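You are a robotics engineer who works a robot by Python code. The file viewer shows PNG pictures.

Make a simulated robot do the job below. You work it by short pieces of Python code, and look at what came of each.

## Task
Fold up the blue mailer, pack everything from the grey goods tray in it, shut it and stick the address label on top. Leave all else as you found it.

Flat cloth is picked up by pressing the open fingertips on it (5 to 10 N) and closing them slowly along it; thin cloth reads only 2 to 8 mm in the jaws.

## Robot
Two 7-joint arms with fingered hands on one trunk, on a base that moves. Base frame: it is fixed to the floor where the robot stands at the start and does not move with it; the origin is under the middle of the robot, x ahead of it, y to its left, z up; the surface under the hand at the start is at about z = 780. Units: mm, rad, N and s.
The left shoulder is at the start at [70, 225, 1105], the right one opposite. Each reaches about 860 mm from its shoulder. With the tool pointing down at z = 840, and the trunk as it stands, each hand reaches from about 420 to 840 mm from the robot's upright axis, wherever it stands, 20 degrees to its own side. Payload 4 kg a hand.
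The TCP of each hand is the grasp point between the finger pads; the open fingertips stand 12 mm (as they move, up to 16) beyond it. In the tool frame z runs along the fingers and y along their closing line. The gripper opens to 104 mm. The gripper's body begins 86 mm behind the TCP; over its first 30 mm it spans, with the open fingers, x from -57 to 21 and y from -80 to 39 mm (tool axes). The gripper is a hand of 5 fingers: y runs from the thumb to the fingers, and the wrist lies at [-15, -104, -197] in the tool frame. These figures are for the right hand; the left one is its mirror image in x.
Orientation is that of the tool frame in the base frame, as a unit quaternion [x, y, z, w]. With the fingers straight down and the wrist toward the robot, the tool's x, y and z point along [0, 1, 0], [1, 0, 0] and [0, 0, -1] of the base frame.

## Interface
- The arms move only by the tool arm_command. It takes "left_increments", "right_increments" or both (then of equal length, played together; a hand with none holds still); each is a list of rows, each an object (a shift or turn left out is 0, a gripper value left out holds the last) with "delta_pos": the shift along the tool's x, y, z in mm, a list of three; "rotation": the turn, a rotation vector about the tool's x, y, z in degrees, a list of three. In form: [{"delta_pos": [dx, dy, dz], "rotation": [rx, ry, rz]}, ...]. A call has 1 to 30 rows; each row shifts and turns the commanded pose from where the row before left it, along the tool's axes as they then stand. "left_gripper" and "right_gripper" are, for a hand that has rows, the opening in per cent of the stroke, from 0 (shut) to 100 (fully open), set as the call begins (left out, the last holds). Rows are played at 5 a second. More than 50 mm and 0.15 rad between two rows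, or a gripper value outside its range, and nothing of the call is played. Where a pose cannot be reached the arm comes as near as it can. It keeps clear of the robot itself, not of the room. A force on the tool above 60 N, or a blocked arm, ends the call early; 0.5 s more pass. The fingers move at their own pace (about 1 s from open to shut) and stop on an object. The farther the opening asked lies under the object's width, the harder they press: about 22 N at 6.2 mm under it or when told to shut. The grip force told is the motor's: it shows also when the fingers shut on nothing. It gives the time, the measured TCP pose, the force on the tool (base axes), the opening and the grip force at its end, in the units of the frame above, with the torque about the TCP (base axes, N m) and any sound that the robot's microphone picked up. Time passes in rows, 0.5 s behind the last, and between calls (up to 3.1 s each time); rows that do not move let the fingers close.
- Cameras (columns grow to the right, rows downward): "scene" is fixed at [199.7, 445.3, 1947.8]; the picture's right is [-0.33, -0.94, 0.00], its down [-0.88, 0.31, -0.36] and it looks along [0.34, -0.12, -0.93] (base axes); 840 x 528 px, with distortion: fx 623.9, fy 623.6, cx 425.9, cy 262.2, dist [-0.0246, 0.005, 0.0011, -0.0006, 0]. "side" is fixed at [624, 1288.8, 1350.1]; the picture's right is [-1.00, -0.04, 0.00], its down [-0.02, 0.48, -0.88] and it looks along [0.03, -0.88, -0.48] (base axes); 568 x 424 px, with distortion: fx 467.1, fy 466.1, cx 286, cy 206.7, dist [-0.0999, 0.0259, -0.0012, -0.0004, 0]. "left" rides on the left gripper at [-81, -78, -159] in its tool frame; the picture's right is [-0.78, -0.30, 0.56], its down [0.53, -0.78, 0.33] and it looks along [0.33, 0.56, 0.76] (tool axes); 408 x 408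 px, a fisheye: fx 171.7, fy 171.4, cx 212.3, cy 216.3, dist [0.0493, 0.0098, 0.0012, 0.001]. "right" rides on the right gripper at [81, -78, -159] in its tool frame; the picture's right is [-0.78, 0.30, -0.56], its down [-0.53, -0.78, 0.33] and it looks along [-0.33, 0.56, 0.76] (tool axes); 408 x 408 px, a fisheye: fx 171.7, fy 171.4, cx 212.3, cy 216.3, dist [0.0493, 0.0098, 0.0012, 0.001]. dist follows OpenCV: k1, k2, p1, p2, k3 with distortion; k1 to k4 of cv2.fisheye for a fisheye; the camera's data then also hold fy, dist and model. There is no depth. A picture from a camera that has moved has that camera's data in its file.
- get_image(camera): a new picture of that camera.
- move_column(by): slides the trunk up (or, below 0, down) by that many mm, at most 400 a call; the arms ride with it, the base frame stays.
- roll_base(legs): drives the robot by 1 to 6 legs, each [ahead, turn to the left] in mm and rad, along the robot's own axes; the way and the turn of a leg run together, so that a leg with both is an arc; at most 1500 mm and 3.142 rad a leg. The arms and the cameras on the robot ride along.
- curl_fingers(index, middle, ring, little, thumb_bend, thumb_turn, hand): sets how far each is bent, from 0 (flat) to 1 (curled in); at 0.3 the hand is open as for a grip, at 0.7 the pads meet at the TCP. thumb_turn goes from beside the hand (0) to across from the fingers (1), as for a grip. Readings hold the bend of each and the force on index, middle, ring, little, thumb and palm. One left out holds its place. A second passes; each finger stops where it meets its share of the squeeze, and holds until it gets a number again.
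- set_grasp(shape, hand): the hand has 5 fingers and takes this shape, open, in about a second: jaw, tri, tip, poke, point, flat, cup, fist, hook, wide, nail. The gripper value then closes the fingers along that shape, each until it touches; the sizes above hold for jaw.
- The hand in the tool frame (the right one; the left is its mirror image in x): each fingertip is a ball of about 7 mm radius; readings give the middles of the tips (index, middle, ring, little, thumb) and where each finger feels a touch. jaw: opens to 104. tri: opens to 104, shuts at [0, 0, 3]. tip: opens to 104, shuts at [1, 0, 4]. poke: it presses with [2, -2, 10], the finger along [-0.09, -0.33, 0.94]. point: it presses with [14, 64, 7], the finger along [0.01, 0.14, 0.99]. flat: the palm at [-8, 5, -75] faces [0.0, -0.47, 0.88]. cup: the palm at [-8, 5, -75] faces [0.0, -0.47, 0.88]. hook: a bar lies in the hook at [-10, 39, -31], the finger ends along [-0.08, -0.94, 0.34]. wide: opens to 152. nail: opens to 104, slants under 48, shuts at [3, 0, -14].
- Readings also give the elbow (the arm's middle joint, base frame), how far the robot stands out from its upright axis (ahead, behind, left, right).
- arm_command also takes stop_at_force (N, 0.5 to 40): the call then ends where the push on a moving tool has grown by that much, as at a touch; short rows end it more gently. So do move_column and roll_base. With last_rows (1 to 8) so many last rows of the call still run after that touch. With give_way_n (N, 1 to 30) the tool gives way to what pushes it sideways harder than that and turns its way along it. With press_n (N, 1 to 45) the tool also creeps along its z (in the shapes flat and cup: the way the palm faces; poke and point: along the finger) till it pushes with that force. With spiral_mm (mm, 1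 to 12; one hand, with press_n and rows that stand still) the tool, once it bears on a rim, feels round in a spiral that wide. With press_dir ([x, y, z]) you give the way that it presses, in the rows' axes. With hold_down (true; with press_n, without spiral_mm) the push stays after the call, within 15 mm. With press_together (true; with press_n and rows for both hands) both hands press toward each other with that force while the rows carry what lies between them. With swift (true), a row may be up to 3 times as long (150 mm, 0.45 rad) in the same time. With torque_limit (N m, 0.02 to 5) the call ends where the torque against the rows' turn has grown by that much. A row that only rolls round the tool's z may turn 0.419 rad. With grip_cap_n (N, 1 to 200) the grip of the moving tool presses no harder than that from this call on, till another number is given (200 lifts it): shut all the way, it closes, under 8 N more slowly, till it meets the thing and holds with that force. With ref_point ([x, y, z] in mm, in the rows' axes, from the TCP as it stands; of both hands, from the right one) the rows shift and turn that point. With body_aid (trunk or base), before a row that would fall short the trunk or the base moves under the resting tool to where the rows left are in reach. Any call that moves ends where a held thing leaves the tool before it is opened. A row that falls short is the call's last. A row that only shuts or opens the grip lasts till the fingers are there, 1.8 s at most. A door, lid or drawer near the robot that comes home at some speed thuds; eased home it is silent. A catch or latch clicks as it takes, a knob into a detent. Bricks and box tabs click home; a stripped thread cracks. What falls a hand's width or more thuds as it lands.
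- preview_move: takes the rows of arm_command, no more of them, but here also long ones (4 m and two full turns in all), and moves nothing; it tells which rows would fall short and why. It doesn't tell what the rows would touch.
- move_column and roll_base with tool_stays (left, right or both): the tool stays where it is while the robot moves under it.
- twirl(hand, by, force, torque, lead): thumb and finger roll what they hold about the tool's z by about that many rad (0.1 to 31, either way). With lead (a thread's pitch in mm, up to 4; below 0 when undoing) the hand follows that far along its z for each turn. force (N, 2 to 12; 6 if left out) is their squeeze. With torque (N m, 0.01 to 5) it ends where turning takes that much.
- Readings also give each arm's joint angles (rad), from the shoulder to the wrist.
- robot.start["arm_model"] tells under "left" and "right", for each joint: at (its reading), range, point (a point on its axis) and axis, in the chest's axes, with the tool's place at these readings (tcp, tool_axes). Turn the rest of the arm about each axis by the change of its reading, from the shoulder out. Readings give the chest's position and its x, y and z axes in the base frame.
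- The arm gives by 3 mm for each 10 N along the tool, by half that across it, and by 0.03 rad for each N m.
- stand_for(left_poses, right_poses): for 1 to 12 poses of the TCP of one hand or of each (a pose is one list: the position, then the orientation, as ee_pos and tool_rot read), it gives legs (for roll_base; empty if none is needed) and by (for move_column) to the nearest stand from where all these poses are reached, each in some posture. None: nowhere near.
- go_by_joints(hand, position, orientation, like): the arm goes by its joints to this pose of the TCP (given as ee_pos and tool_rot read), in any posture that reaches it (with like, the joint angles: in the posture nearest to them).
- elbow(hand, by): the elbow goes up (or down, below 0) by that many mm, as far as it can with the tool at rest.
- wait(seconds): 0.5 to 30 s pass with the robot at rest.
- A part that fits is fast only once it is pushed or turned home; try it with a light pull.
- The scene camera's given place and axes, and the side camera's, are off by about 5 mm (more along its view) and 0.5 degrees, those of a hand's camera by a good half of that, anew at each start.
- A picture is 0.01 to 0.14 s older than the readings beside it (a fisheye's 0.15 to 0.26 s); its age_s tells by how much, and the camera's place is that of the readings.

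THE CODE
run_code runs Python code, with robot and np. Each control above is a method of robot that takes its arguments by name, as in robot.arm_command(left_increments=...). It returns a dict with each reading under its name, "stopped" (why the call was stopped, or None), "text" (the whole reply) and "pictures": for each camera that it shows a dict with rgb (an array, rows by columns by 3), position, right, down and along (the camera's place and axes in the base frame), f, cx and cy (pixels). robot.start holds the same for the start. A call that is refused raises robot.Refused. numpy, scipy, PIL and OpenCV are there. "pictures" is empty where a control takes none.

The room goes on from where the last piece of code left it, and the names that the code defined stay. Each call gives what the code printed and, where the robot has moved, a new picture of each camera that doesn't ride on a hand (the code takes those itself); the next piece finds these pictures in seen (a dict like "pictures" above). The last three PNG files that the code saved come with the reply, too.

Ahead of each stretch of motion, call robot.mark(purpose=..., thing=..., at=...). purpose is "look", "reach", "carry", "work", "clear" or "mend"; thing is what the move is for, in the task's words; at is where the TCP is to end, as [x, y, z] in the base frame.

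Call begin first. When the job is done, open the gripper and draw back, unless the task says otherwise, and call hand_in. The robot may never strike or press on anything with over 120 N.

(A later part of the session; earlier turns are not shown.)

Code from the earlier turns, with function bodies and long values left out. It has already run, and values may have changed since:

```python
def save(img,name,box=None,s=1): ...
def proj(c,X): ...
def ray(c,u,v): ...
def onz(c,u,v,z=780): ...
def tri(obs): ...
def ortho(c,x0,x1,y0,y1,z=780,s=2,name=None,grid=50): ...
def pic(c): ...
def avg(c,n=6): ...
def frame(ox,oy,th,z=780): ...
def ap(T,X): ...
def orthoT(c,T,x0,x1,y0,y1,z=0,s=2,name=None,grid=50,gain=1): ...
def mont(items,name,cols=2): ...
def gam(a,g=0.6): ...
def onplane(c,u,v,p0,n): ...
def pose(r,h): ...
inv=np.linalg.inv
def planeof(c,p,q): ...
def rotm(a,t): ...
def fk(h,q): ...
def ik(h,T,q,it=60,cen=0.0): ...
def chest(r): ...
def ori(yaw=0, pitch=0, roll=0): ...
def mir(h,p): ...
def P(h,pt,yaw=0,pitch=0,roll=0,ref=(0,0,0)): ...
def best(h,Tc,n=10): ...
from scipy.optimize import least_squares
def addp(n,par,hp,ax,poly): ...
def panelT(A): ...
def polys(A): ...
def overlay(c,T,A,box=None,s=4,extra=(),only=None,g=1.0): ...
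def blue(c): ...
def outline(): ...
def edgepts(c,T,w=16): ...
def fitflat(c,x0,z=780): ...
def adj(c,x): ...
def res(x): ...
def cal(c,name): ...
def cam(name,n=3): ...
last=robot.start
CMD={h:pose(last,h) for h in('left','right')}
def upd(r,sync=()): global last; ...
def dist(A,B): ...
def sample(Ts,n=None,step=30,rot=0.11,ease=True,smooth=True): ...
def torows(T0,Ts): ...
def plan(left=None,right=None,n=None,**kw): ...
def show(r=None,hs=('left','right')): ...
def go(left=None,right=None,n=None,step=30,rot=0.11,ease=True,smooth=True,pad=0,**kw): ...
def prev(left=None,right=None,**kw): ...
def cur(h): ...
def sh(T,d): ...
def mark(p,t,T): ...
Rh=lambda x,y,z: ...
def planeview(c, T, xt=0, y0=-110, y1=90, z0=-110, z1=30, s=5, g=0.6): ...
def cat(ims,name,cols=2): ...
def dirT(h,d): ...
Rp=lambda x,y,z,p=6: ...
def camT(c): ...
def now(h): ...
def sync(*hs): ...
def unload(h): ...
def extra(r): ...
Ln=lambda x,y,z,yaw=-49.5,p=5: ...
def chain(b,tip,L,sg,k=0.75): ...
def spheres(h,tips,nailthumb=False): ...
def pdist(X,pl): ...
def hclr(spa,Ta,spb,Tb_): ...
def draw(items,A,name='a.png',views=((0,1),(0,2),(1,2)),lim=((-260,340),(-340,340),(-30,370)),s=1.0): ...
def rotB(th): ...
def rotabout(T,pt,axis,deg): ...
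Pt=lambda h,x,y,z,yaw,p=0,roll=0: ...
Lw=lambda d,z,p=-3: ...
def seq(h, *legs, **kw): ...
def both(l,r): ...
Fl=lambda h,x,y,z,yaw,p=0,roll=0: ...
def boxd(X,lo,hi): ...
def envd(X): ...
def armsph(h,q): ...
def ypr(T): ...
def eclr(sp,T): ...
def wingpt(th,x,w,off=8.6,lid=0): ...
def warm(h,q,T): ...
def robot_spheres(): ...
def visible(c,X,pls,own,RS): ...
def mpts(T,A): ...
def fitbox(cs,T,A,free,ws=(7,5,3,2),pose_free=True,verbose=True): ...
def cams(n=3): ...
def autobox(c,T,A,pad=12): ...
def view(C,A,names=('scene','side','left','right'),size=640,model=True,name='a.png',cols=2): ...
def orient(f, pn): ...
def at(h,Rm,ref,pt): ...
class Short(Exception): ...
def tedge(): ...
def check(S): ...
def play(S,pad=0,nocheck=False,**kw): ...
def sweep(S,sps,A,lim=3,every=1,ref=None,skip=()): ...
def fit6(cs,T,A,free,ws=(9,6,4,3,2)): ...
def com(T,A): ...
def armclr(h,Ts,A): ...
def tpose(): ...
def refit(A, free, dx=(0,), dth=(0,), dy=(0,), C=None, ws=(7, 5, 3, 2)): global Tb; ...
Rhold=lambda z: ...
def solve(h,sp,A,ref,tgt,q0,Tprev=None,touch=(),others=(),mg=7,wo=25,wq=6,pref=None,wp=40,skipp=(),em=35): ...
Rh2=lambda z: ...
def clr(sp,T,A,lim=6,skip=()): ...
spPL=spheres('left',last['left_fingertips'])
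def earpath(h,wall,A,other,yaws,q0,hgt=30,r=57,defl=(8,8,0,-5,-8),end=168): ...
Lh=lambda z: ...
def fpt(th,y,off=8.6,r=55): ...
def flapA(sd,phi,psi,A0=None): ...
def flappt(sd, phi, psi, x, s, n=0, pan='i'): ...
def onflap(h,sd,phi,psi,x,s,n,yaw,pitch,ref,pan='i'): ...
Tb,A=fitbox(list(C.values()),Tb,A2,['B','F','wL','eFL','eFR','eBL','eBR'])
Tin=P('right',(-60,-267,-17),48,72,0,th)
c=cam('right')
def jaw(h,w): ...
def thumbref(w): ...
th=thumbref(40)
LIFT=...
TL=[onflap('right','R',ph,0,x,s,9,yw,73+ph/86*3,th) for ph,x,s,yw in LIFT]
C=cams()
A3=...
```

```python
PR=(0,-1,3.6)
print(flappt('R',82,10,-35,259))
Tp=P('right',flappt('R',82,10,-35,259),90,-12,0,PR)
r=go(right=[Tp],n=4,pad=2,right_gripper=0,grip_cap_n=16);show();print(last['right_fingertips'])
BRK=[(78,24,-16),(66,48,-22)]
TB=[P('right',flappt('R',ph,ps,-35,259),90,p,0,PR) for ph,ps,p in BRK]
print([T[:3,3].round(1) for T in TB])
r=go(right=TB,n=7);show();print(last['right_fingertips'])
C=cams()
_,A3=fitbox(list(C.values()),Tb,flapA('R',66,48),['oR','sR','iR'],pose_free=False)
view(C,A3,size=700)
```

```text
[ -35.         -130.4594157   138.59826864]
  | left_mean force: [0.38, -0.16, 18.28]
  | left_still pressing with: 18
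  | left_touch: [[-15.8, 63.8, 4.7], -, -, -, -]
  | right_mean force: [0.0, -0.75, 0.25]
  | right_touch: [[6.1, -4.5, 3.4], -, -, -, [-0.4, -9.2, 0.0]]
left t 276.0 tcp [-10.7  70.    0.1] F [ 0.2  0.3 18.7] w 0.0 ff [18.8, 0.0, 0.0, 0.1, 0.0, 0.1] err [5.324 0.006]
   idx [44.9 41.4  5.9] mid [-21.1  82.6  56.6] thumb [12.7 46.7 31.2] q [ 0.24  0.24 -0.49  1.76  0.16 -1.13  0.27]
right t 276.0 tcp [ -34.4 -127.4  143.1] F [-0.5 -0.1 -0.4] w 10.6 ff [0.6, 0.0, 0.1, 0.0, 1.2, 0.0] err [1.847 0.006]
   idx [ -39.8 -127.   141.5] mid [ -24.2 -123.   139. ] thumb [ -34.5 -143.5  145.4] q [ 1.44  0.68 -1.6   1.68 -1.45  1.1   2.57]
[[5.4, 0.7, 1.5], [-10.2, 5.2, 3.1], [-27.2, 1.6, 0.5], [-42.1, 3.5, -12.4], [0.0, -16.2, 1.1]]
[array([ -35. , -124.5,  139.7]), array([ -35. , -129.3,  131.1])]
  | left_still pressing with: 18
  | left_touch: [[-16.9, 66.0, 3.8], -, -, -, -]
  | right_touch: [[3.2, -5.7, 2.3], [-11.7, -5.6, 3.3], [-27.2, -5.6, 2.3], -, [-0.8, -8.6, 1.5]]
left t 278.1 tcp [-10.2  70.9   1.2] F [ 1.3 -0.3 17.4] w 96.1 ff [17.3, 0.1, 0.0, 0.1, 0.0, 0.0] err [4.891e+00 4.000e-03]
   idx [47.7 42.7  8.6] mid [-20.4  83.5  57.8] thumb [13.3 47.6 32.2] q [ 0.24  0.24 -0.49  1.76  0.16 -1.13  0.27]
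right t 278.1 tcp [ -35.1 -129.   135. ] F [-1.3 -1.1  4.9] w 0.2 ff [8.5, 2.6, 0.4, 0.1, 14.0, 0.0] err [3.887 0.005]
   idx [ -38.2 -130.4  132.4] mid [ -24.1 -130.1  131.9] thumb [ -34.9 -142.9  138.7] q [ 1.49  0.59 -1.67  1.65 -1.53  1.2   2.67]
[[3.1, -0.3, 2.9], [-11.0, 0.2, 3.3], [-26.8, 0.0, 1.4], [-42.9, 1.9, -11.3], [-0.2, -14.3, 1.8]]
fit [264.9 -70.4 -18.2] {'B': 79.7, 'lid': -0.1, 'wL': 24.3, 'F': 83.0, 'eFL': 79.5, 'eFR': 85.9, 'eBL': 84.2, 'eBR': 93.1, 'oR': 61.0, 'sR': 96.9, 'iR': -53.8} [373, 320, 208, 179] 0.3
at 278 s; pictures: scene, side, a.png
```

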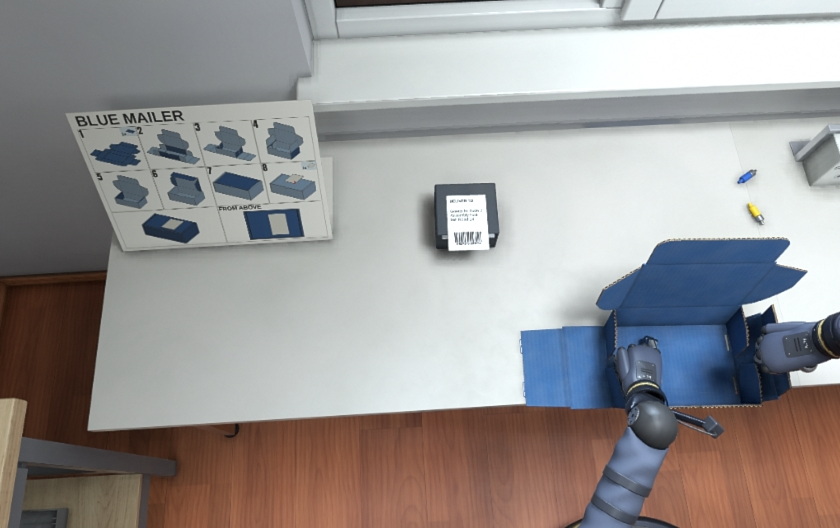

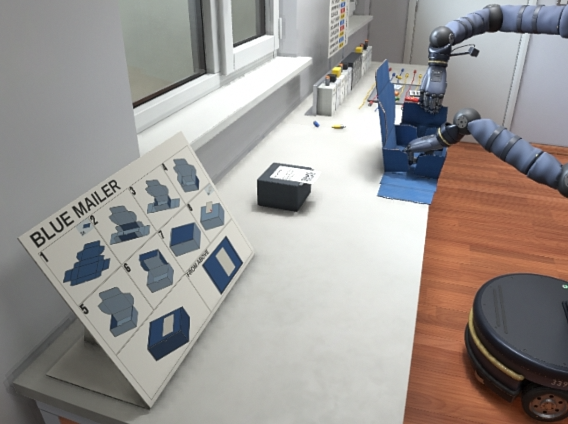

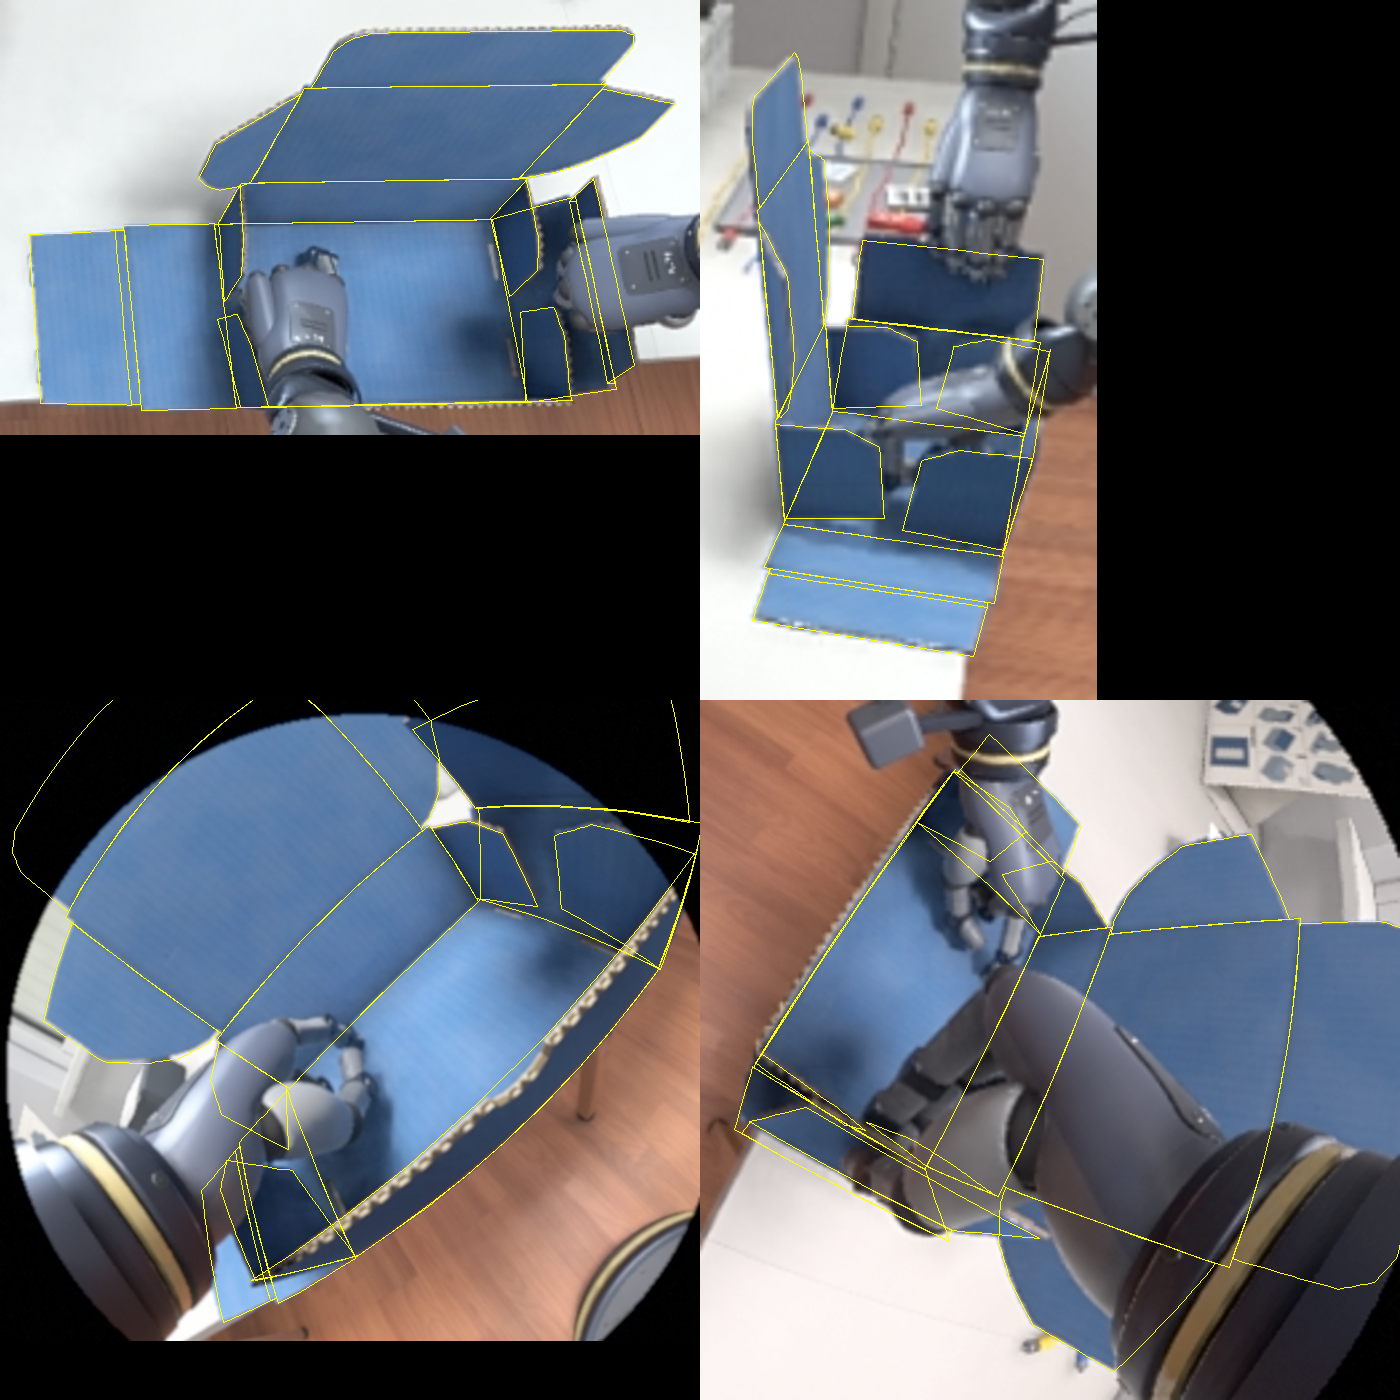

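```python
PR=(0,-7.2,2.4)
pp=ap(inv(Tb)@pose(last,'right'),PR);print(pp)
o=least_squares(lambda v:(flappt('R',61,v[0],-35,v[1])-pp)[1:],[45,265]);print(o.x)
sg=o.x[1]
spNow=spheres('right',last['right_fingertips'])
BRK=[(52,70,-24),(42,90,-26),(35,104,-28)]
TB=[P('right',flappt('R',ph,ps,-35,sg),90,p,0,PR) for ph,ps,p in BRK]
for (ph,ps,p),T in zip(BRK,TB):print(ph,ps,T[:3,3].round(),clr(spNow,T,flapA('R',ph,ps),8),hclr(spNow,T,spPL,cur('left')))
r=go(right=TB,n=8);show();print(last['right_fingertips'])
C=cams()
_,A3=fitbox(list(C.values()),Tb,flapA('R',35,104),['oR','sR','iR'],pose_free=False,ws=(5,3,2))
view(C,A3,size=700)
overlay(C['right'],Tb,None,(20,180,260,400),4,g=.5).save('b.png')
```

```text
[ -35.1172432  -136.58762829  135.4674125 ]
[ 50.4655092  269.17708738]
52 70 [ -35. -129.  123.] {'idx2/iR': 7.3, 'idx3/iR': -1.5, 'mid3/iR': -0.9, 'ring3/iR': -1.4, 'lit3/iR': -0.7, 'th3/iR': -1.3} (89, 'palm', 'cam')
42 90 [ -35. -130.  107.] {'idx2/iR': 5.8, 'idx3/iR': -1.6, 'mid3/iR': -1.0, 'ring2/iR': 7.3, 'ring3/iR': -1.8, 'lit3/iR': -2.1, 'th3/iR': -1.4} (85, 'palm', 'cam')
35 104 [ -35. -131.   94.] {'idx2/iR': 4.9, 'idx3/iR': -1.8, 'mid3/iR': -1.2, 'ring2/iR': 6.4, 'ring3/iR': -2.0, 'lit3/iR': -2.9, 'th3/iR': -1.6} (84, 'palm', 'cam')
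  | left_still pressing with: 18
  | left_touch: [[-15.2, 64.3, 5.2], -, -, -, -]
  | right_touch: [[4.5, -2.9, -14.9], [-10.9, -6.7, 0.5], [-27.2, -5.3, -0.9], [-43.4, -3.9, -11.7], [0.6, -11.2, 2.8]]
left t 280.2 tcp [-11.   69.3   0.7] F [ 1.9 -1.2 17.8] w 0.0 ff [17.8, 0.0, 0.0, 0.1, 0.1, 0.1] err [5.234e+00 5.000e-03]
   idx [45.7 40.9  7.6] mid [-21.4  81.6  57.3] thumb [12.4 45.9 31.7] q [ 0.24  0.24 -0.49  1.76  0.15 -1.13  0.27]
right t 280.2 tcp [ -34.7 -132.1   96.3] F [-2.8 -3.8  3. ] w 0.1 ff [11.9, 1.4, 0.8, 1.0, 20.3, 0.1] err [2.936 0.009]
   idx [ -38.5 -134.3   95.2] mid [ -23.9 -134.1   95.8] thumb [ -35.2 -146.7  101.5] q [ 1.45  0.51 -1.73  1.59 -1.61  1.22  2.71]
[[3.8, -1.4, 2.0], [-10.8, -1.4, 1.4], [-26.6, -1.7, 0.8], [-42.9, 1.9, -11.3], [0.4, -15.3, 2.4]]
fit [264.9 -70.4 -18.2] {'B': 79.7, 'lid': -0.1, 'wL': 24.3, 'F': 83.0, 'eFL': 79.5, 'eFR': 85.9, 'eBL': 84.2, 'eBR': 93.1, 'oR': 38.2, 'sR': 71.0, 'iR': 25.3} [361, 305, 204, 181] 0.3
at 280 s; pictures: scene, side, a.png, b.png
```

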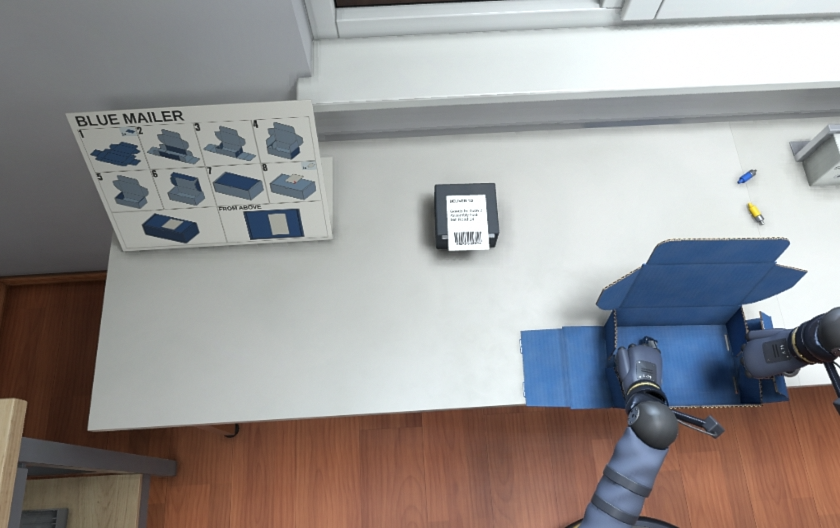

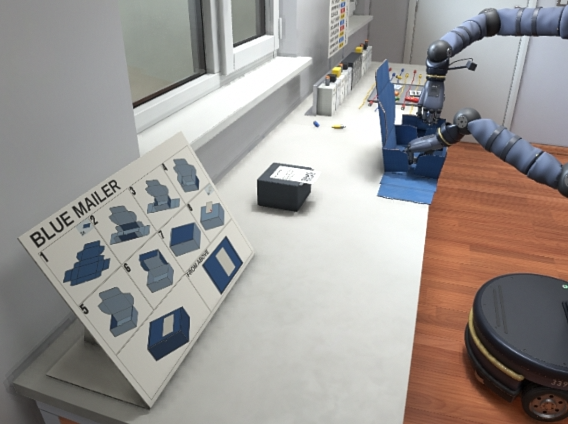

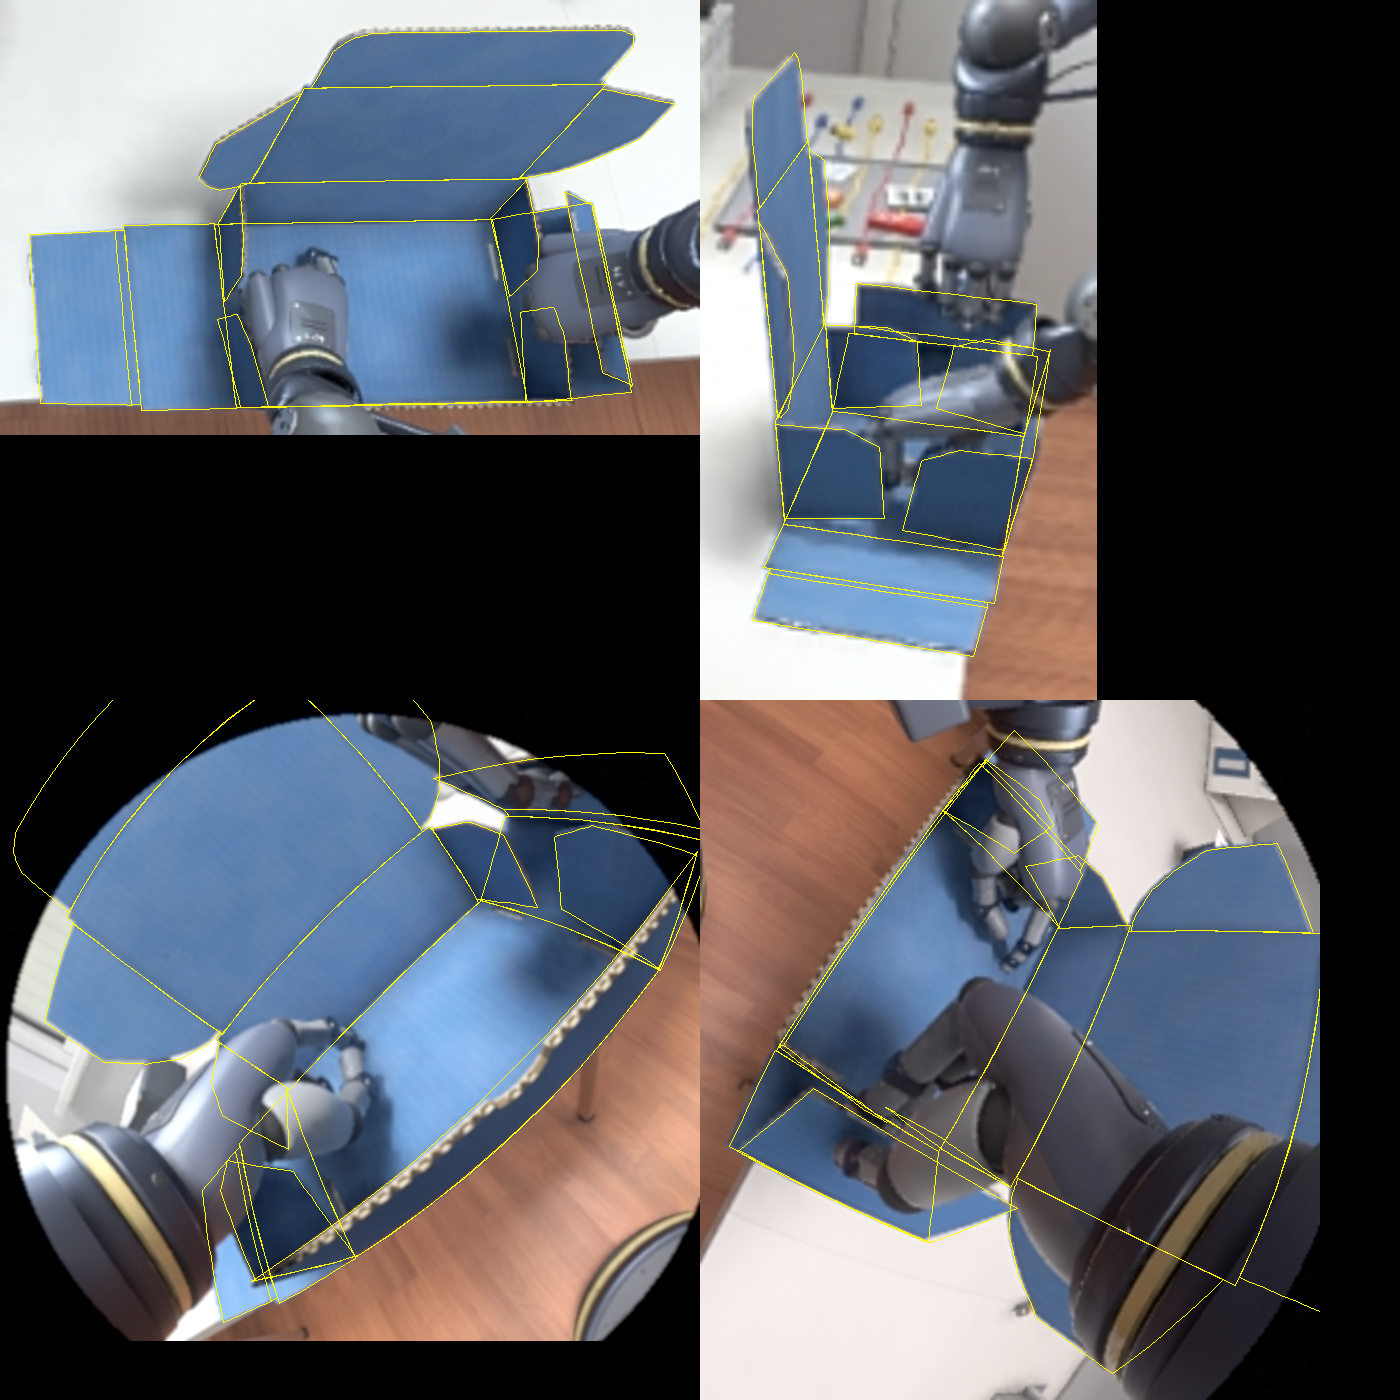

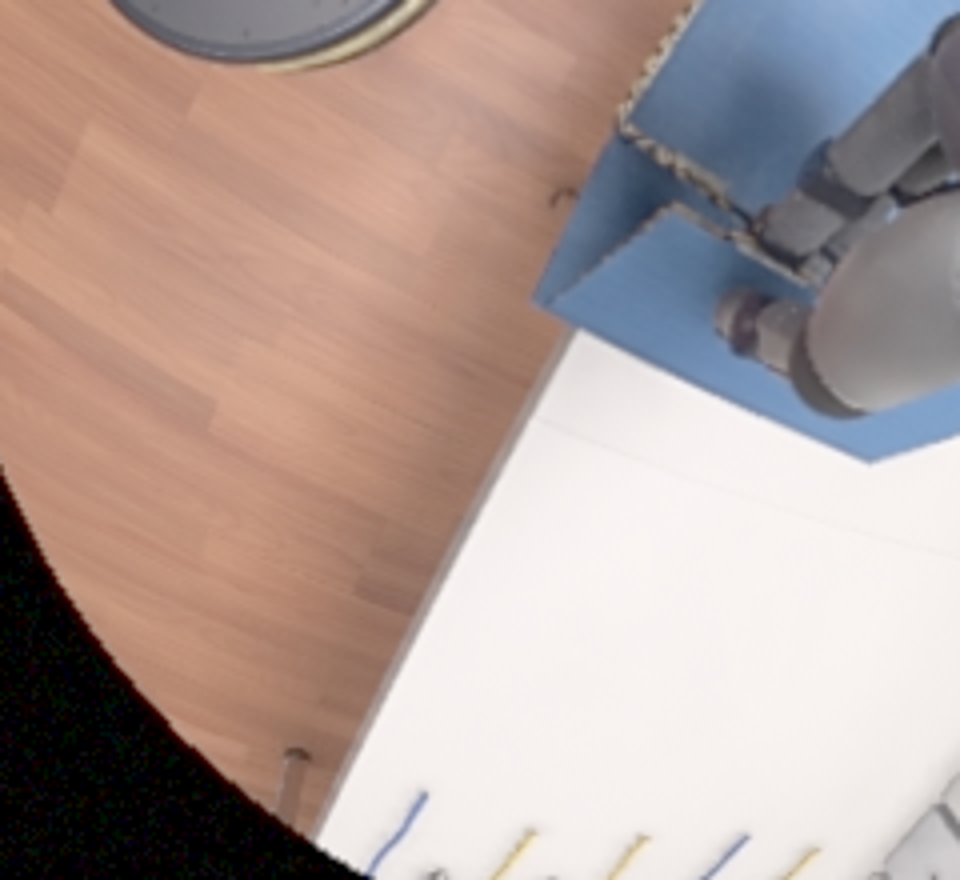

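```python
w2=68;fref=lambda w:(-2.5,6.7+w/2,4.2)
spW=jaw('right',w2)
H1=[P('right',(-30,-128,122),90,-14,0,fref(w2)),P('right',(-22,-148,152),90,8,0,fref(w2)),P('right',(-15,-178,160),90,28,0,fref(w2))]
S=plan(right=H1,n=10)
Ar=flapA('R',42,52)
for i,T in enumerate(S['right']):
    T=inv(Tb)@T;w=min(w2,(i+1)*0.2*90);print(i,T[:3,3].round(),w,clr(jaw('right',w),T,Ar,6))
mark('work','right inner wall of the mailer',H1[-1])
r=play(S,right_gripper=w2/1.04,grip_cap_n=200);show();print(last['right_fingertips'])
C=cams()
_,A3=fitbox(list(C.values()),Tb,flapA('R',42,52),['oR','sR','iR'],pose_free=False,ws=(9,7,5,3,2))
view(C,A3,size=700)
```

```text
0 [ -35. -138.  103.] 18.0 {}
1 [ -35. -148.  115.] 36.0 {'th2/iR': 1.2, 'th3/iR': -5.0}
2 [ -34. -160.  129.] 54.00000000000001 {}
3 [ -31. -170.  139.] 68 {}
4 [ -29. -178.  146.] 68 {}
5 [ -26. -185.  150.] 68 {}
6 [ -23. -193.  150.] 68 {}
7 [ -21. -201.  150.] 68 {}
8 [ -19. -207.  148.] 68 {}
9 [ -18. -212.  146.] 68 {}
10 [ -17. -216.  145.] 68 {}
  | left_still pressing with: 18
  | left_touch: [[-15.0, 64.6, 4.3], -, -, -, -]
left t 282.9 tcp [-10.8  69.2   0.6] F [ 0.3  0.1 17.9] w 96.5 ff [18.3, 0.1, 0.0, 0.1, 0.1, 0.0] err [5.442 0.006]
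   idx [45.9 40.8  7.5] mid [-21.2  81.8  57.1] thumb [12.6 45.9 31.7] q [ 0.24  0.24 -0.49  1.76  0.16 -1.12  0.27]
right t 282.9 tcp [ -16.9 -215.6  145.4] F [0.3 0.2 0.3] w 66.3 ff [0.1, 0.0, 0.0, 0.0, 0.0, 0.1] err [1.075 0.007]
   idx [ -22.9 -176.9  161.9] mid [  -6.2 -178.2  161.3] thumb [ -17.  -251.7  122.8] q [ 1.    1.   -1.22  1.46 -0.69  1.06  1.63]
[[6.3, 41.8, 3.7], [-10.4, 40.5, 3.6], [-27.3, 41.5, 0.4], [-43.3, 43.4, -13.2], [-0.2, -42.5, 2.9]]
fit [264.9 -70.4 -18.2] {'B': 79.7, 'lid': -0.1, 'wL': 24.3, 'F': 83.0, 'eFL': 79.5, 'eFR': 85.9, 'eBL': 84.2, 'eBR': 93.1, 'oR': 39.4, 'sR': 84.5, 'iR': -46.7} [389, 319, 211, 182] 0.26
at 283 s; pictures: scene, side, a.png
```

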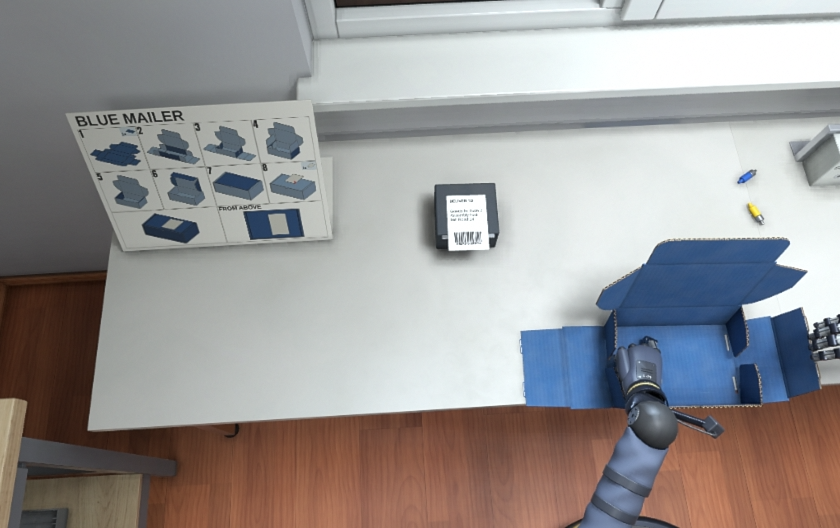

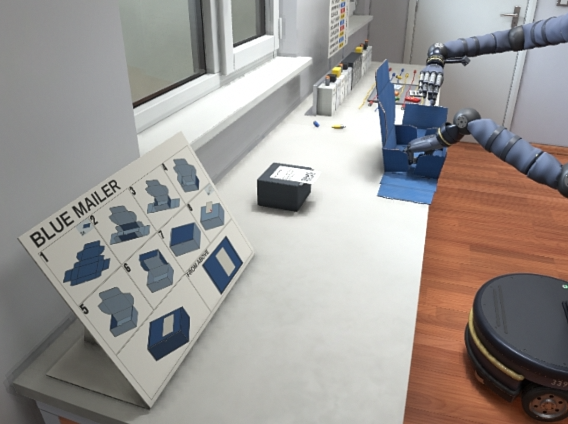

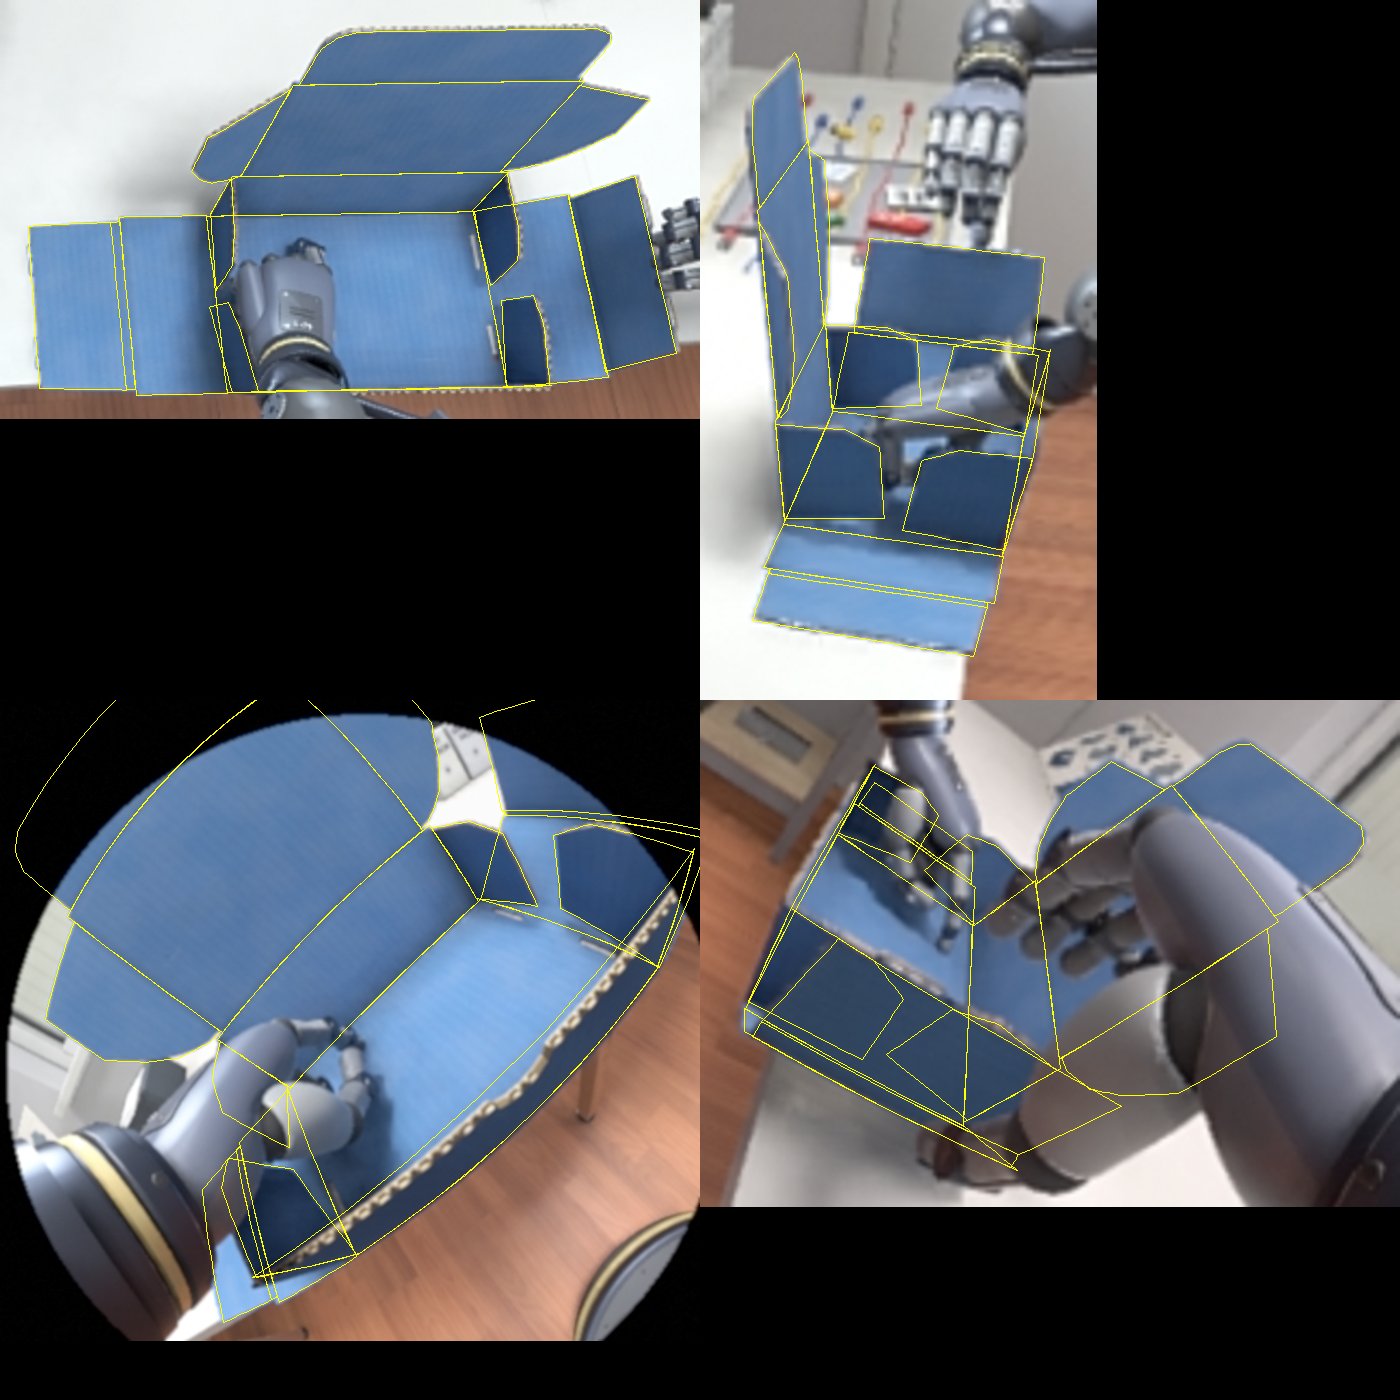

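```python
from scipy.optimize import minimize
def simflap(sd,h,Ts,ws,x0,rest,verbose=True,A0=None):
    x=np.array(x0,float);out=[]
    for T,w in zip(Ts,ws):
        n,X,r=jaw(h,w);X=ap(T,X)
        def dd(v):
            pl=polys(flapA(sd,v[0],v[1],A0));return np.array([pdist(X,pl[k+sd])-r-1.4 for k in 'osi'])
        def f(v):
            return np.r_[(v[0]-rest[0])*0.05,(v[1]-rest[1])*0.042,np.minimum(dd(v),0).ravel()*3,max(v[0]-91,0)*3]
        x=least_squares(f,x,max_nfev=30).x;d=dd(x);out.append(x.copy())
        if verbose:print(T[:3,3].round(),int(ypr(T)[1]),int(w),x.round(),sorted({n[j]+'/'+'osi'[i] for i,j in zip(*np.where(d<.5))}),{k:v for k,v in clr(jaw(h,w),T,flapA(sd,*x,A0),5).items() if k[-2:] not in('o'+sd,'s'+sd,'i'+sd)},eclr(jaw(h,w),T)[0])
    return out
XC=-15
th2=thumbref(w2)
K=[P('right',(XC,-208,146),90,38,0,fref(w2)),P('right',(XC,-212,120),90,46,0,fref(w2)),P('right',(XC,-150,122),90,50,0,fref(w2)),
   P('right',(XC,-129.5,54),90,48,0,th2),P('right',(XC,-129.5,55),90,25,0,th2),P('right',(XC,-129.5,56),90,8,0,th2)]
Ts=[inv(Tb)@T for T in sample([CMD['right']]+[Tb@k for k in K],70,ease=False)]
o=simflap('R','right',Ts,[w2]*70,(39.4,40),(39.4,40),verbose=False)
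_=simflap('R','right',Ts[::1][:0],[],o[-1],(39,40))
for i in range(2,70,4):_=simflap('R','right',[Ts[i]],[w2],o[i],(39.4,40))
ws=np.linspace(68,9,12);Ts2=[P('right',(XC,-129.5,z),90,p,0,thumbref(w)) for z,p,w in zip(np.linspace(56,38,12),np.interp(np.arange(12),[0,4,8,11],[8,-5,-8,-2]),ws)]
o2=simflap('R','right',Ts2,ws,o[-1],(39.4,40))
print(check(plan(right=K+Ts2[3::4])),min(hclr(jaw('right',w),T,spPL,cur('left'))[0] for T,w in list(zip(Ts,[w2]*70))+list(zip(Ts2,ws))))
```

```text
[ -17. -230.  139.] 32 68 [39. 40.] [] {} 107
[ -17. -242.  128.] 37 68 [39. 40.] [] {} 92
[ -18. -243.  108.] 42 68 [39. 40.] [] {} 70
[ -18. -243.   94.] 46 68 [39. 40.] [] {} 54
[ -18. -225.   94.] 48 68 [43. 43.] ['idx3/i', 'mid3/i'] {} 53
[ -18. -194.   94.] 49 68 [39. 40.] [] {} 52
[ -17. -167.   93.] 50 68 [41. 40.] ['th3/i', 'th3/s'] {} 52
[ -16. -138.   92.] 49 68 [60. 16.] ['lit1/i', 'th3/o'] {} 50
[ -15. -113.   90.] 48 68 [ 91. -38.] ['palm/i'] {} 48
[ -14. -102.   87.] 47 68 [ 93. -51.] ['palm/i', 'th1/i'] {'th3/eFR': -2.2} 47
[-14. -99.  85.] 42 68 [ 95. -48.] ['palm/i', 'th1/i'] {'th3/eFR': -3.0} 47
[-14. -96.  82.] 37 68 [ 96. -45.] ['palm/i', 'th1/i'] {'th3/eFR': -2.9} 47
[-14. -94.  80.] 32 68 [ 98. -43.] ['palm/i', 'th1/i'] {'th3/eFR': -2.4} 48
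[-14. -93.  77.] 27 68 [100. -41.] ['palm/i', 'th1/i'] {'th3/eFR': -1.9} 48
[-14. -91.  74.] 22 68 [102. -39.] ['palm/i', 'th1/i'] {'th3/eFR': -1.8} 48
[-14. -90.  71.] 17 68 [104. -38.] ['palm/i', 'th1/i'] {'th3/eFR': -1.8} 49
[-14. -88.  68.] 12 68 [107. -37.] ['palm/i', 'th1/i'] {'th2/eFR': 4.2, 'th3/eFR': -1.8} 49
[-14. -88.  65.] 8 68 [109. -37.] ['palm/i', 'th1/i'] {'th2/eFR': 3.3, 'th3/eFR': -1.8} 49
[-14. -90.  61.] 5 62 [112. -42.] ['palm/i', 'th1/i'] {'th2/eFR': 2.7, 'th3/eFR': -1.8} 47
[-14. -92.  57.] 1 57 [113. -45.] ['palm/i', 'th1/i'] {'th2/eFR': 1.8, 'th3/eFR': -1.8} 46
[-14. -95.  53.] -2 51 [ 99. -36.] ['th1/i', 'th2/i', 'wrist/i'] {'th2/eFR': 0.8, 'th3/eFR': -1.8} 41
[-14. -97.  50.] -5 46 [100. -37.] ['th1/i', 'th2/i', 'wrist/i'] {'th2/eFR': -0.0, 'th3/eFR': -1.8} 36
[ -14. -100.   48.] -6 41 [100. -39.] ['th1/i', 'th2/i', 'wrist/i'] {'th2/eFR': 0.2, 'th3/eFR': -1.8} 34
[ -14. -103.   46.] -7 35 [100. -41.] ['th1/i', 'th2/i', 'wrist/i'] {'th2/eFR': 0.5, 'th3/eFR': -1.8} 32
[ -14. -105.   45.] -7 30 [ 99. -42.] ['th1/i', 'th2/i', 'wrist/i'] {'th2/eFR': 0.5, 'th3/eFR': -1.7} 31
[ -14. -108.   43.] -8 25 [ 99. -44.] ['th1/i', 'th2/i', 'wrist/i'] {'th2/eFR': 0.5, 'th3/eFR': -1.7} 29
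[ -14. -111.   43.] -6 19 [ 98. -46.] ['th1/i', 'th2/i', 'wrist/i'] {'th2/eFR': 1.6, 'th3/eFR': -1.7} 30
[ -14. -113.   42.] -4 14 [ 97. -49.] ['th1/i', 'th2/i', 'wrist/i'] {'th2/eFR': 2.2, 'th3/eFR': -1.7} 29
[ -14. -116.   41.] -2 9 [ 96. -52.] ['th1/i', 'th2/i', 'wrist/i'] {'th2/eFR': 2.7, 'th3/eFR': -1.7, 'ring3/eBR': 2.7, 'lit3/eBR': 4.9} 29
(True, 'every row is in reach') 76
at 283 s; pictures: scene, side
```

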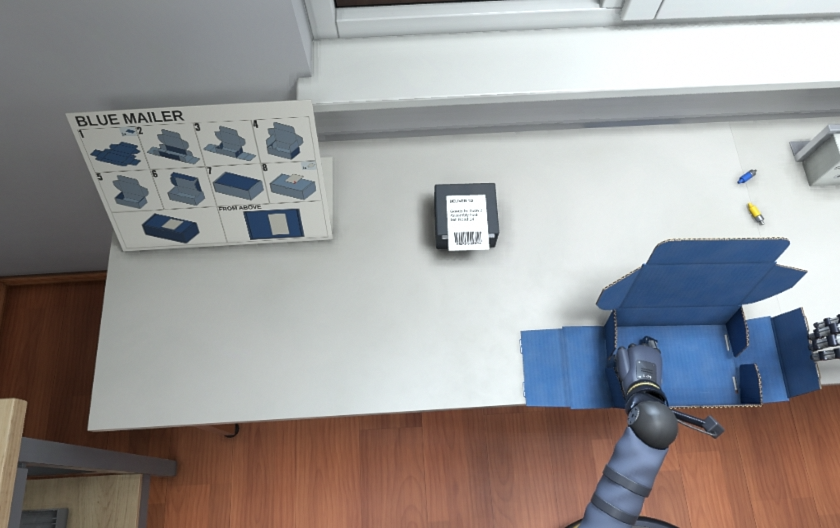

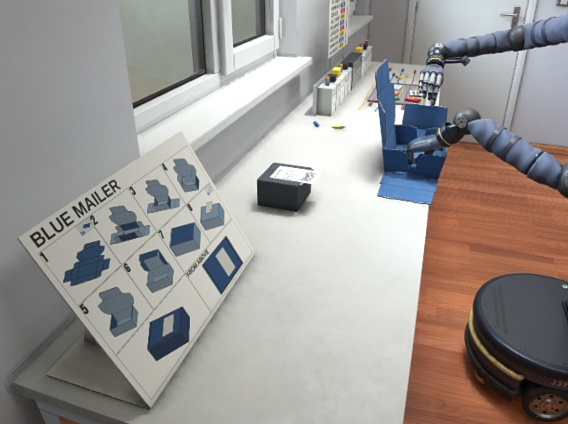

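```python
def simflap(sd,h,Ts,ws,x0,rest,verbose=0,A0=None):
    x=np.array(x0,float);out=[];sg_=1 if sd=='L' else -1
    for it,(T,w) in enumerate(zip(Ts,ws)):
        n,X,r=jaw(h,w);X=ap(T,X)
        def loc(v):
            PT_=panelT(flapA(sd,v[0],v[1],A0));return [ap(inv(PT_[k+sd]),X) for k in 'osi']
        act=[(1.4-L[:,2]>-1) for L in loc(x)]
        def dd(v):
            D=[]
            for L,a,(s0,s1) in zip(loc(v),act,((121,199),(199,207),(207,281))):
                s=L[:,1]*sg_;e=np.hypot(np.maximum(np.maximum(s0-s,s-s1),0),np.maximum(np.abs(L[:,0])-73,0));nn=1.4-L[:,2]
                D.append(np.where(e>0,np.hypot(e,nn),np.where(a,nn,np.abs(nn)))-r-1.4)
            return np.array(D)
        def f(v):
            return np.r_[(v[0]-rest[0])*0.05,(v[1]-rest[1])*0.042,np.minimum(dd(v),0).ravel()*1,max(v[0]-91,0)*3,(v-x)*.01]
        x=least_squares(f,x,max_nfev=60).x;d=dd(x);out.append(x.copy())
        if verbose and it%verbose==verbose-1:
            L=loc(x)[2];i=[j for j in range(len(n)) if n[j]=='mid3'][-1]
            print(T[:3,3].round(),int(ypr(T)[1]),int(w),x.round(),'s',round(L[i,1]*sg_),sorted({n[j]+'/'+'osi'[i] for i,j in zip(*np.where(d<.5))}),{k:v for k,v in clr(jaw(h,w),T,flapA(sd,*x,A0),5).items() if k[-2:] not in('o'+sd,'s'+sd,'i'+sd)})
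    return out
Ts=[inv(Tb)@T for T in sample([CMD['right']]+[Tb@k for k in K],120,ease=False)]
o=simflap('R','right',Ts,[w2]*120,(39.4,40),(39.4,40),5)
ws=np.linspace(68,9,24);Ts2=[P('right',(XC,-129.5,z),90,p,0,thumbref(w)) for z,p,w in zip(np.linspace(56,38,24),np.interp(np.arange(24),[0,8,16,23],[8,-5,-8,-2]),ws)]
o2=simflap('R','right',Ts2,ws,o[-1],(39.4,40),2)
```

```text
[ -18. -230.  139.] 32 68 [39. 40.] s 306 [] {}
[ -17. -240.  131.] 35 68 [39. 40.] s 302 [] {}
[ -18. -243.  121.] 39 68 [39. 40.] s 295 [] {}
[ -18. -243.  103.] 43 68 [39. 40.] s 280 [] {}
[ -18. -243.   94.] 46 68 [39. 40.] s 273 [] {}
[ -18. -234.   94.] 47 68 [40. 41.] s 271 ['idx3/i', 'mid3/i'] {}
[ -18. -214.   94.] 48 68 [47. 45.] s 262 ['idx3/i', 'mid3/i'] {}
[ -18. -192.   94.] 49 68 [55. 51.] s 255 ['idx3/i', 'mid3/i'] {}
[ -17. -172.   93.] 50 68 [62. 57.] s 252 ['idx3/i', 'mid3/i'] {}
[ -17. -151.   93.] 49 68 [70. 64.] s 252 ['idx3/i', 'mid3/i'] {}
[ -16. -130.   91.] 49 68 [74. 74.] s 259 ['idx3/i', 'mid3/i'] {}
[ -15. -113.   90.] 48 68 [81. 74.] s 264 ['idx3/i', 'mid3/i', 'th3/o'] {}
[ -14. -103.   88.] 48 68 [90. 66.] s 259 ['idx3/i', 'mid3/i', 'th3/o'] {'th3/eFR': -1.7}
[ -14. -100.   86.] 44 68 [91. 69.] s 260 ['idx3/i', 'mid3/i', 'th3/o'] {'th3/eFR': -2.7}
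[-14. -98.  85.] 41 68 [91. 74.] s 261 ['idx3/i', 'mid3/i', 'th3/o'] {'th3/eFR': -3.0}
[-14. -96.  83.] 37 68 [91. 78.] s 263 ['idx3/i', 'mid3/i', 'th3/o'] {'th3/eFR': -2.9}
[-14. -95.  81.] 34 68 [91. 83.] s 264 ['idx3/i', 'mid3/i', 'th3/o'] {'th3/eFR': -2.6}
[-14. -94.  79.] 30 68 [90. 88.] s 266 ['idx3/i', 'mid3/i', 'th3/o'] {'th3/eFR': -2.2}
[-14. -93.  77.] 26 68 [90. 92.] s 268 ['idx3/i', 'mid3/i', 'th3/o'] {'th3/eFR': -1.9}
[-14. -91.  75.] 23 68 [90. 96.] s 270 ['idx3/i', 'mid3/i', 'th3/o'] {'th3/eFR': -1.8}
[-14. -90.  72.] 19 68 [ 90. 100.] s 271 ['idx3/i', 'mid3/i', 'th3/o'] {'th3/eFR': -1.7}
[-14. -89.  70.] 15 68 [ 90. 104.] s 273 ['idx3/i', 'mid3/i', 'th3/o'] {'th3/eFR': -1.8}
[-14. -88.  68.] 12 68 [ 90. 108.] s 275 ['idx3/i', 'mid3/i', 'th3/o'] {'th2/eFR': 4.2, 'th3/eFR': -1.8}
[-14. -88.  65.] 8 68 [ 90. 111.] s 277 ['idx3/i', 'mid3/i', 'th3/o'] {'th2/eFR': 3.3, 'th3/eFR': -1.8}
[-14. -89.  63.] 6 65 [ 90. 115.] s 275 ['idx3/i', 'mid3/i', 'th3/o'] {'th2/eFR': 3.0, 'th3/eFR': -1.8}
[-14. -91.  59.] 3 60 [ 90. 121.] s 273 ['idx3/i', 'mid3/i', 'th3/o'] {'th2/eFR': 2.3, 'th3/eFR': -1.8}
[-14. -93.  55.] 0 55 [ 90. 128.] s 270 ['idx3/i', 'mid3/i', 'th3/o'] {'th2/eFR': 1.2, 'th3/eFR': -1.8}
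[-14. -96.  52.] -3 50 [ 90. 135.] s 268 ['idx3/i', 'mid3/i', 'th3/o'] {'th2/eFR': 0.5, 'th3/eFR': -1.8}
[-14. -98.  49.] -5 44 [ 90. 140.] s 266 ['idx3/i', 'mid3/i', 'th3/o'] {'th2/eFR': -0.1, 'th3/eFR': -1.8}
[ -14. -101.   48.] -6 39 [ 90. 145.] s 263 ['idx3/i', 'mid3/i', 'th3/o'] {'th2/eFR': 0.2, 'th3/eFR': -1.8}
[ -14. -103.   46.] -7 34 [ 90. 151.] s 261 ['idx3/i', 'mid3/i', 'th3/o'] {'th2/eFR': 0.5, 'th3/eFR': -1.8}
[ -14. -106.   44.] -8 29 [ 90. 156.] s 259 ['idx3/i', 'mid3/i', 'th3/o'] {'th2/eFR': 0.5, 'th3/eFR': -1.7}
[ -14. -108.   43.] -7 24 [ 89. 162.] s 256 ['idx3/i', 'mid3/i', 'th3/o'] {'th2/eFR': 1.0, 'th3/eFR': -1.7}
[ -14. -111.   43.] -5 19 [ 89. 167.] s 254 ['idx3/i', 'mid3/i', 'th3/o'] {'th2/eFR': 1.9, 'th3/eFR': -1.7}
[ -14. -114.   42.] -4 14 [ 89. 173.] s 252 ['idx3/i', 'mid3/i', 'th3/o'] {'th2/eFR': 2.3, 'th3/eFR': -1.7}
[ -14. -116.   41.] -2 9 [ 89. 180.] s 251 ['idx3/i', 'mid3/i', 'th3/o'] {'th2/eFR': 2.7, 'th3/eFR': -1.7, 'ring3/eBR': 2.7, 'lit3/eBR': 4.9}
at 283 s; pictures: none, as the robot has not moved
```

```python
w2=54;th2=thumbref(w2)
K=[P('right',(XC,-208,147),90,38,0,fref(w2)),P('right',(XC,-212,120),90,46,0,fref(w2)),P('right',(XC,-150,120),90,50,0,fref(w2)),
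   P('right',(XC,-131,58),90,46,0,th2),P('right',(XC,-130,57),90,28,0,th2)]
Ts=[inv(Tb)@T for T in sample([CMD['right']]+[Tb@k for k in K],100,ease=False)]
o=simflap('R','right',Ts,[w2]*100,(39.4,40),(39.4,40),10)
mark('work','right inner wall of the mailer',K[-1])
r=go(right=K,n=20,right_gripper=w2/1.04);show();print(last['right_fingertips'])
C=cams()
_,A3=fitbox(list(C.values()),Tb,flapA('R',*o[-1]),['oR','sR','iR','B','F','eFR','eBR'],ws=(5,3,2))
view(C,A3,size=700)
```

```text
[ -18. -233.  137.] 34 54 [39. 40.] s 303 [] {}
[ -18. -238.  119.] 41 54 [39. 40.] s 290 [] {}
[ -18. -238.   98.] 46 54 [39. 40.] s 273 [] {}
[ -18. -210.   98.] 48 54 [47. 45.] s 261 ['idx3/i', 'mid3/i'] {}
[ -17. -173.   97.] 50 54 [61. 55.] s 250 ['idx3/i', 'mid3/i'] {}
[ -16. -137.   92.] 48 54 [75. 69.] s 247 ['idx3/i', 'mid3/i'] {}
[ -14. -110.   87.] 46 54 [87. 73.] s 249 ['idx3/i', 'mid3/i', 'th3/o'] {'th3/eFR': 1.0}
[ -14. -104.   83.] 41 54 [90. 79.] s 249 ['idx3/i', 'mid3/i', 'th3/o'] {'th3/eFR': -2.0}
[ -14. -101.   79.] 34 54 [91. 88.] s 251 ['idx3/i', 'mid3/i', 'th3/o'] {'th3/eFR': -2.5}
[ -14. -100.   77.] 28 54 [89. 96.] s 254 ['idx3/i', 'mid3/i', 'th3/o'] {'th3/eFR': -1.4}
  | left_still pressing with: 18
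  | left_touch: [[-15.6, 64.9, 5.4], -, -, -, -]
  | right_touch: [-, [-10.0, 33.1, 11.7], -, -, -]
left t 287.2 tcp [-11.1  69.7   0.5] F [ 0.8  1.  17.5] w 0.0 ff [18.2, 0.0, 0.0, 0.1, 0.0, 0.1] err [5.038 0.006]
   idx [46.9 41.   7.7] mid [-21.5  82.2  57. ] thumb [12.4 46.4 31.6] q [ 0.24  0.24 -0.49  1.76  0.15 -1.12  0.27]
right t 287.2 tcp [-14.1 -99.7  79.9] F [ 0.8 -1.6  3.6] w 53.6 ff [0.0, 3.7, 0.0, 0.1, 0.1, 0.0] err [3.341 0.014]
   idx [-19.4 -67.6  92.7] mid [ -3.2 -68.4  92.3] thumb [ -14.  -129.1   60.3] q [ 1.01  0.75 -1.4   1.4  -0.7   0.8   1.59]
[[5.4, 34.3, 4.1], [-10.8, 33.4, 4.2], [-27.5, 34.1, 1.1], [-43.0, 36.0, -11.9], [-0.2, -35.2, 3.2]]
fit [265.  -71.1 -18.1] {'B': 80.5, 'lid': -0.1, 'wL': 24.3, 'F': 82.5, 'eFL': 79.5, 'eFR': 87.5, 'eBL': 84.2, 'eBR': 123.5, 'oR': 91.4, 'sR': 65.1, 'iR': 21.3} [321, 300, 171, 200] 0.27
at 287 s; pictures: scene, side, a.png
```

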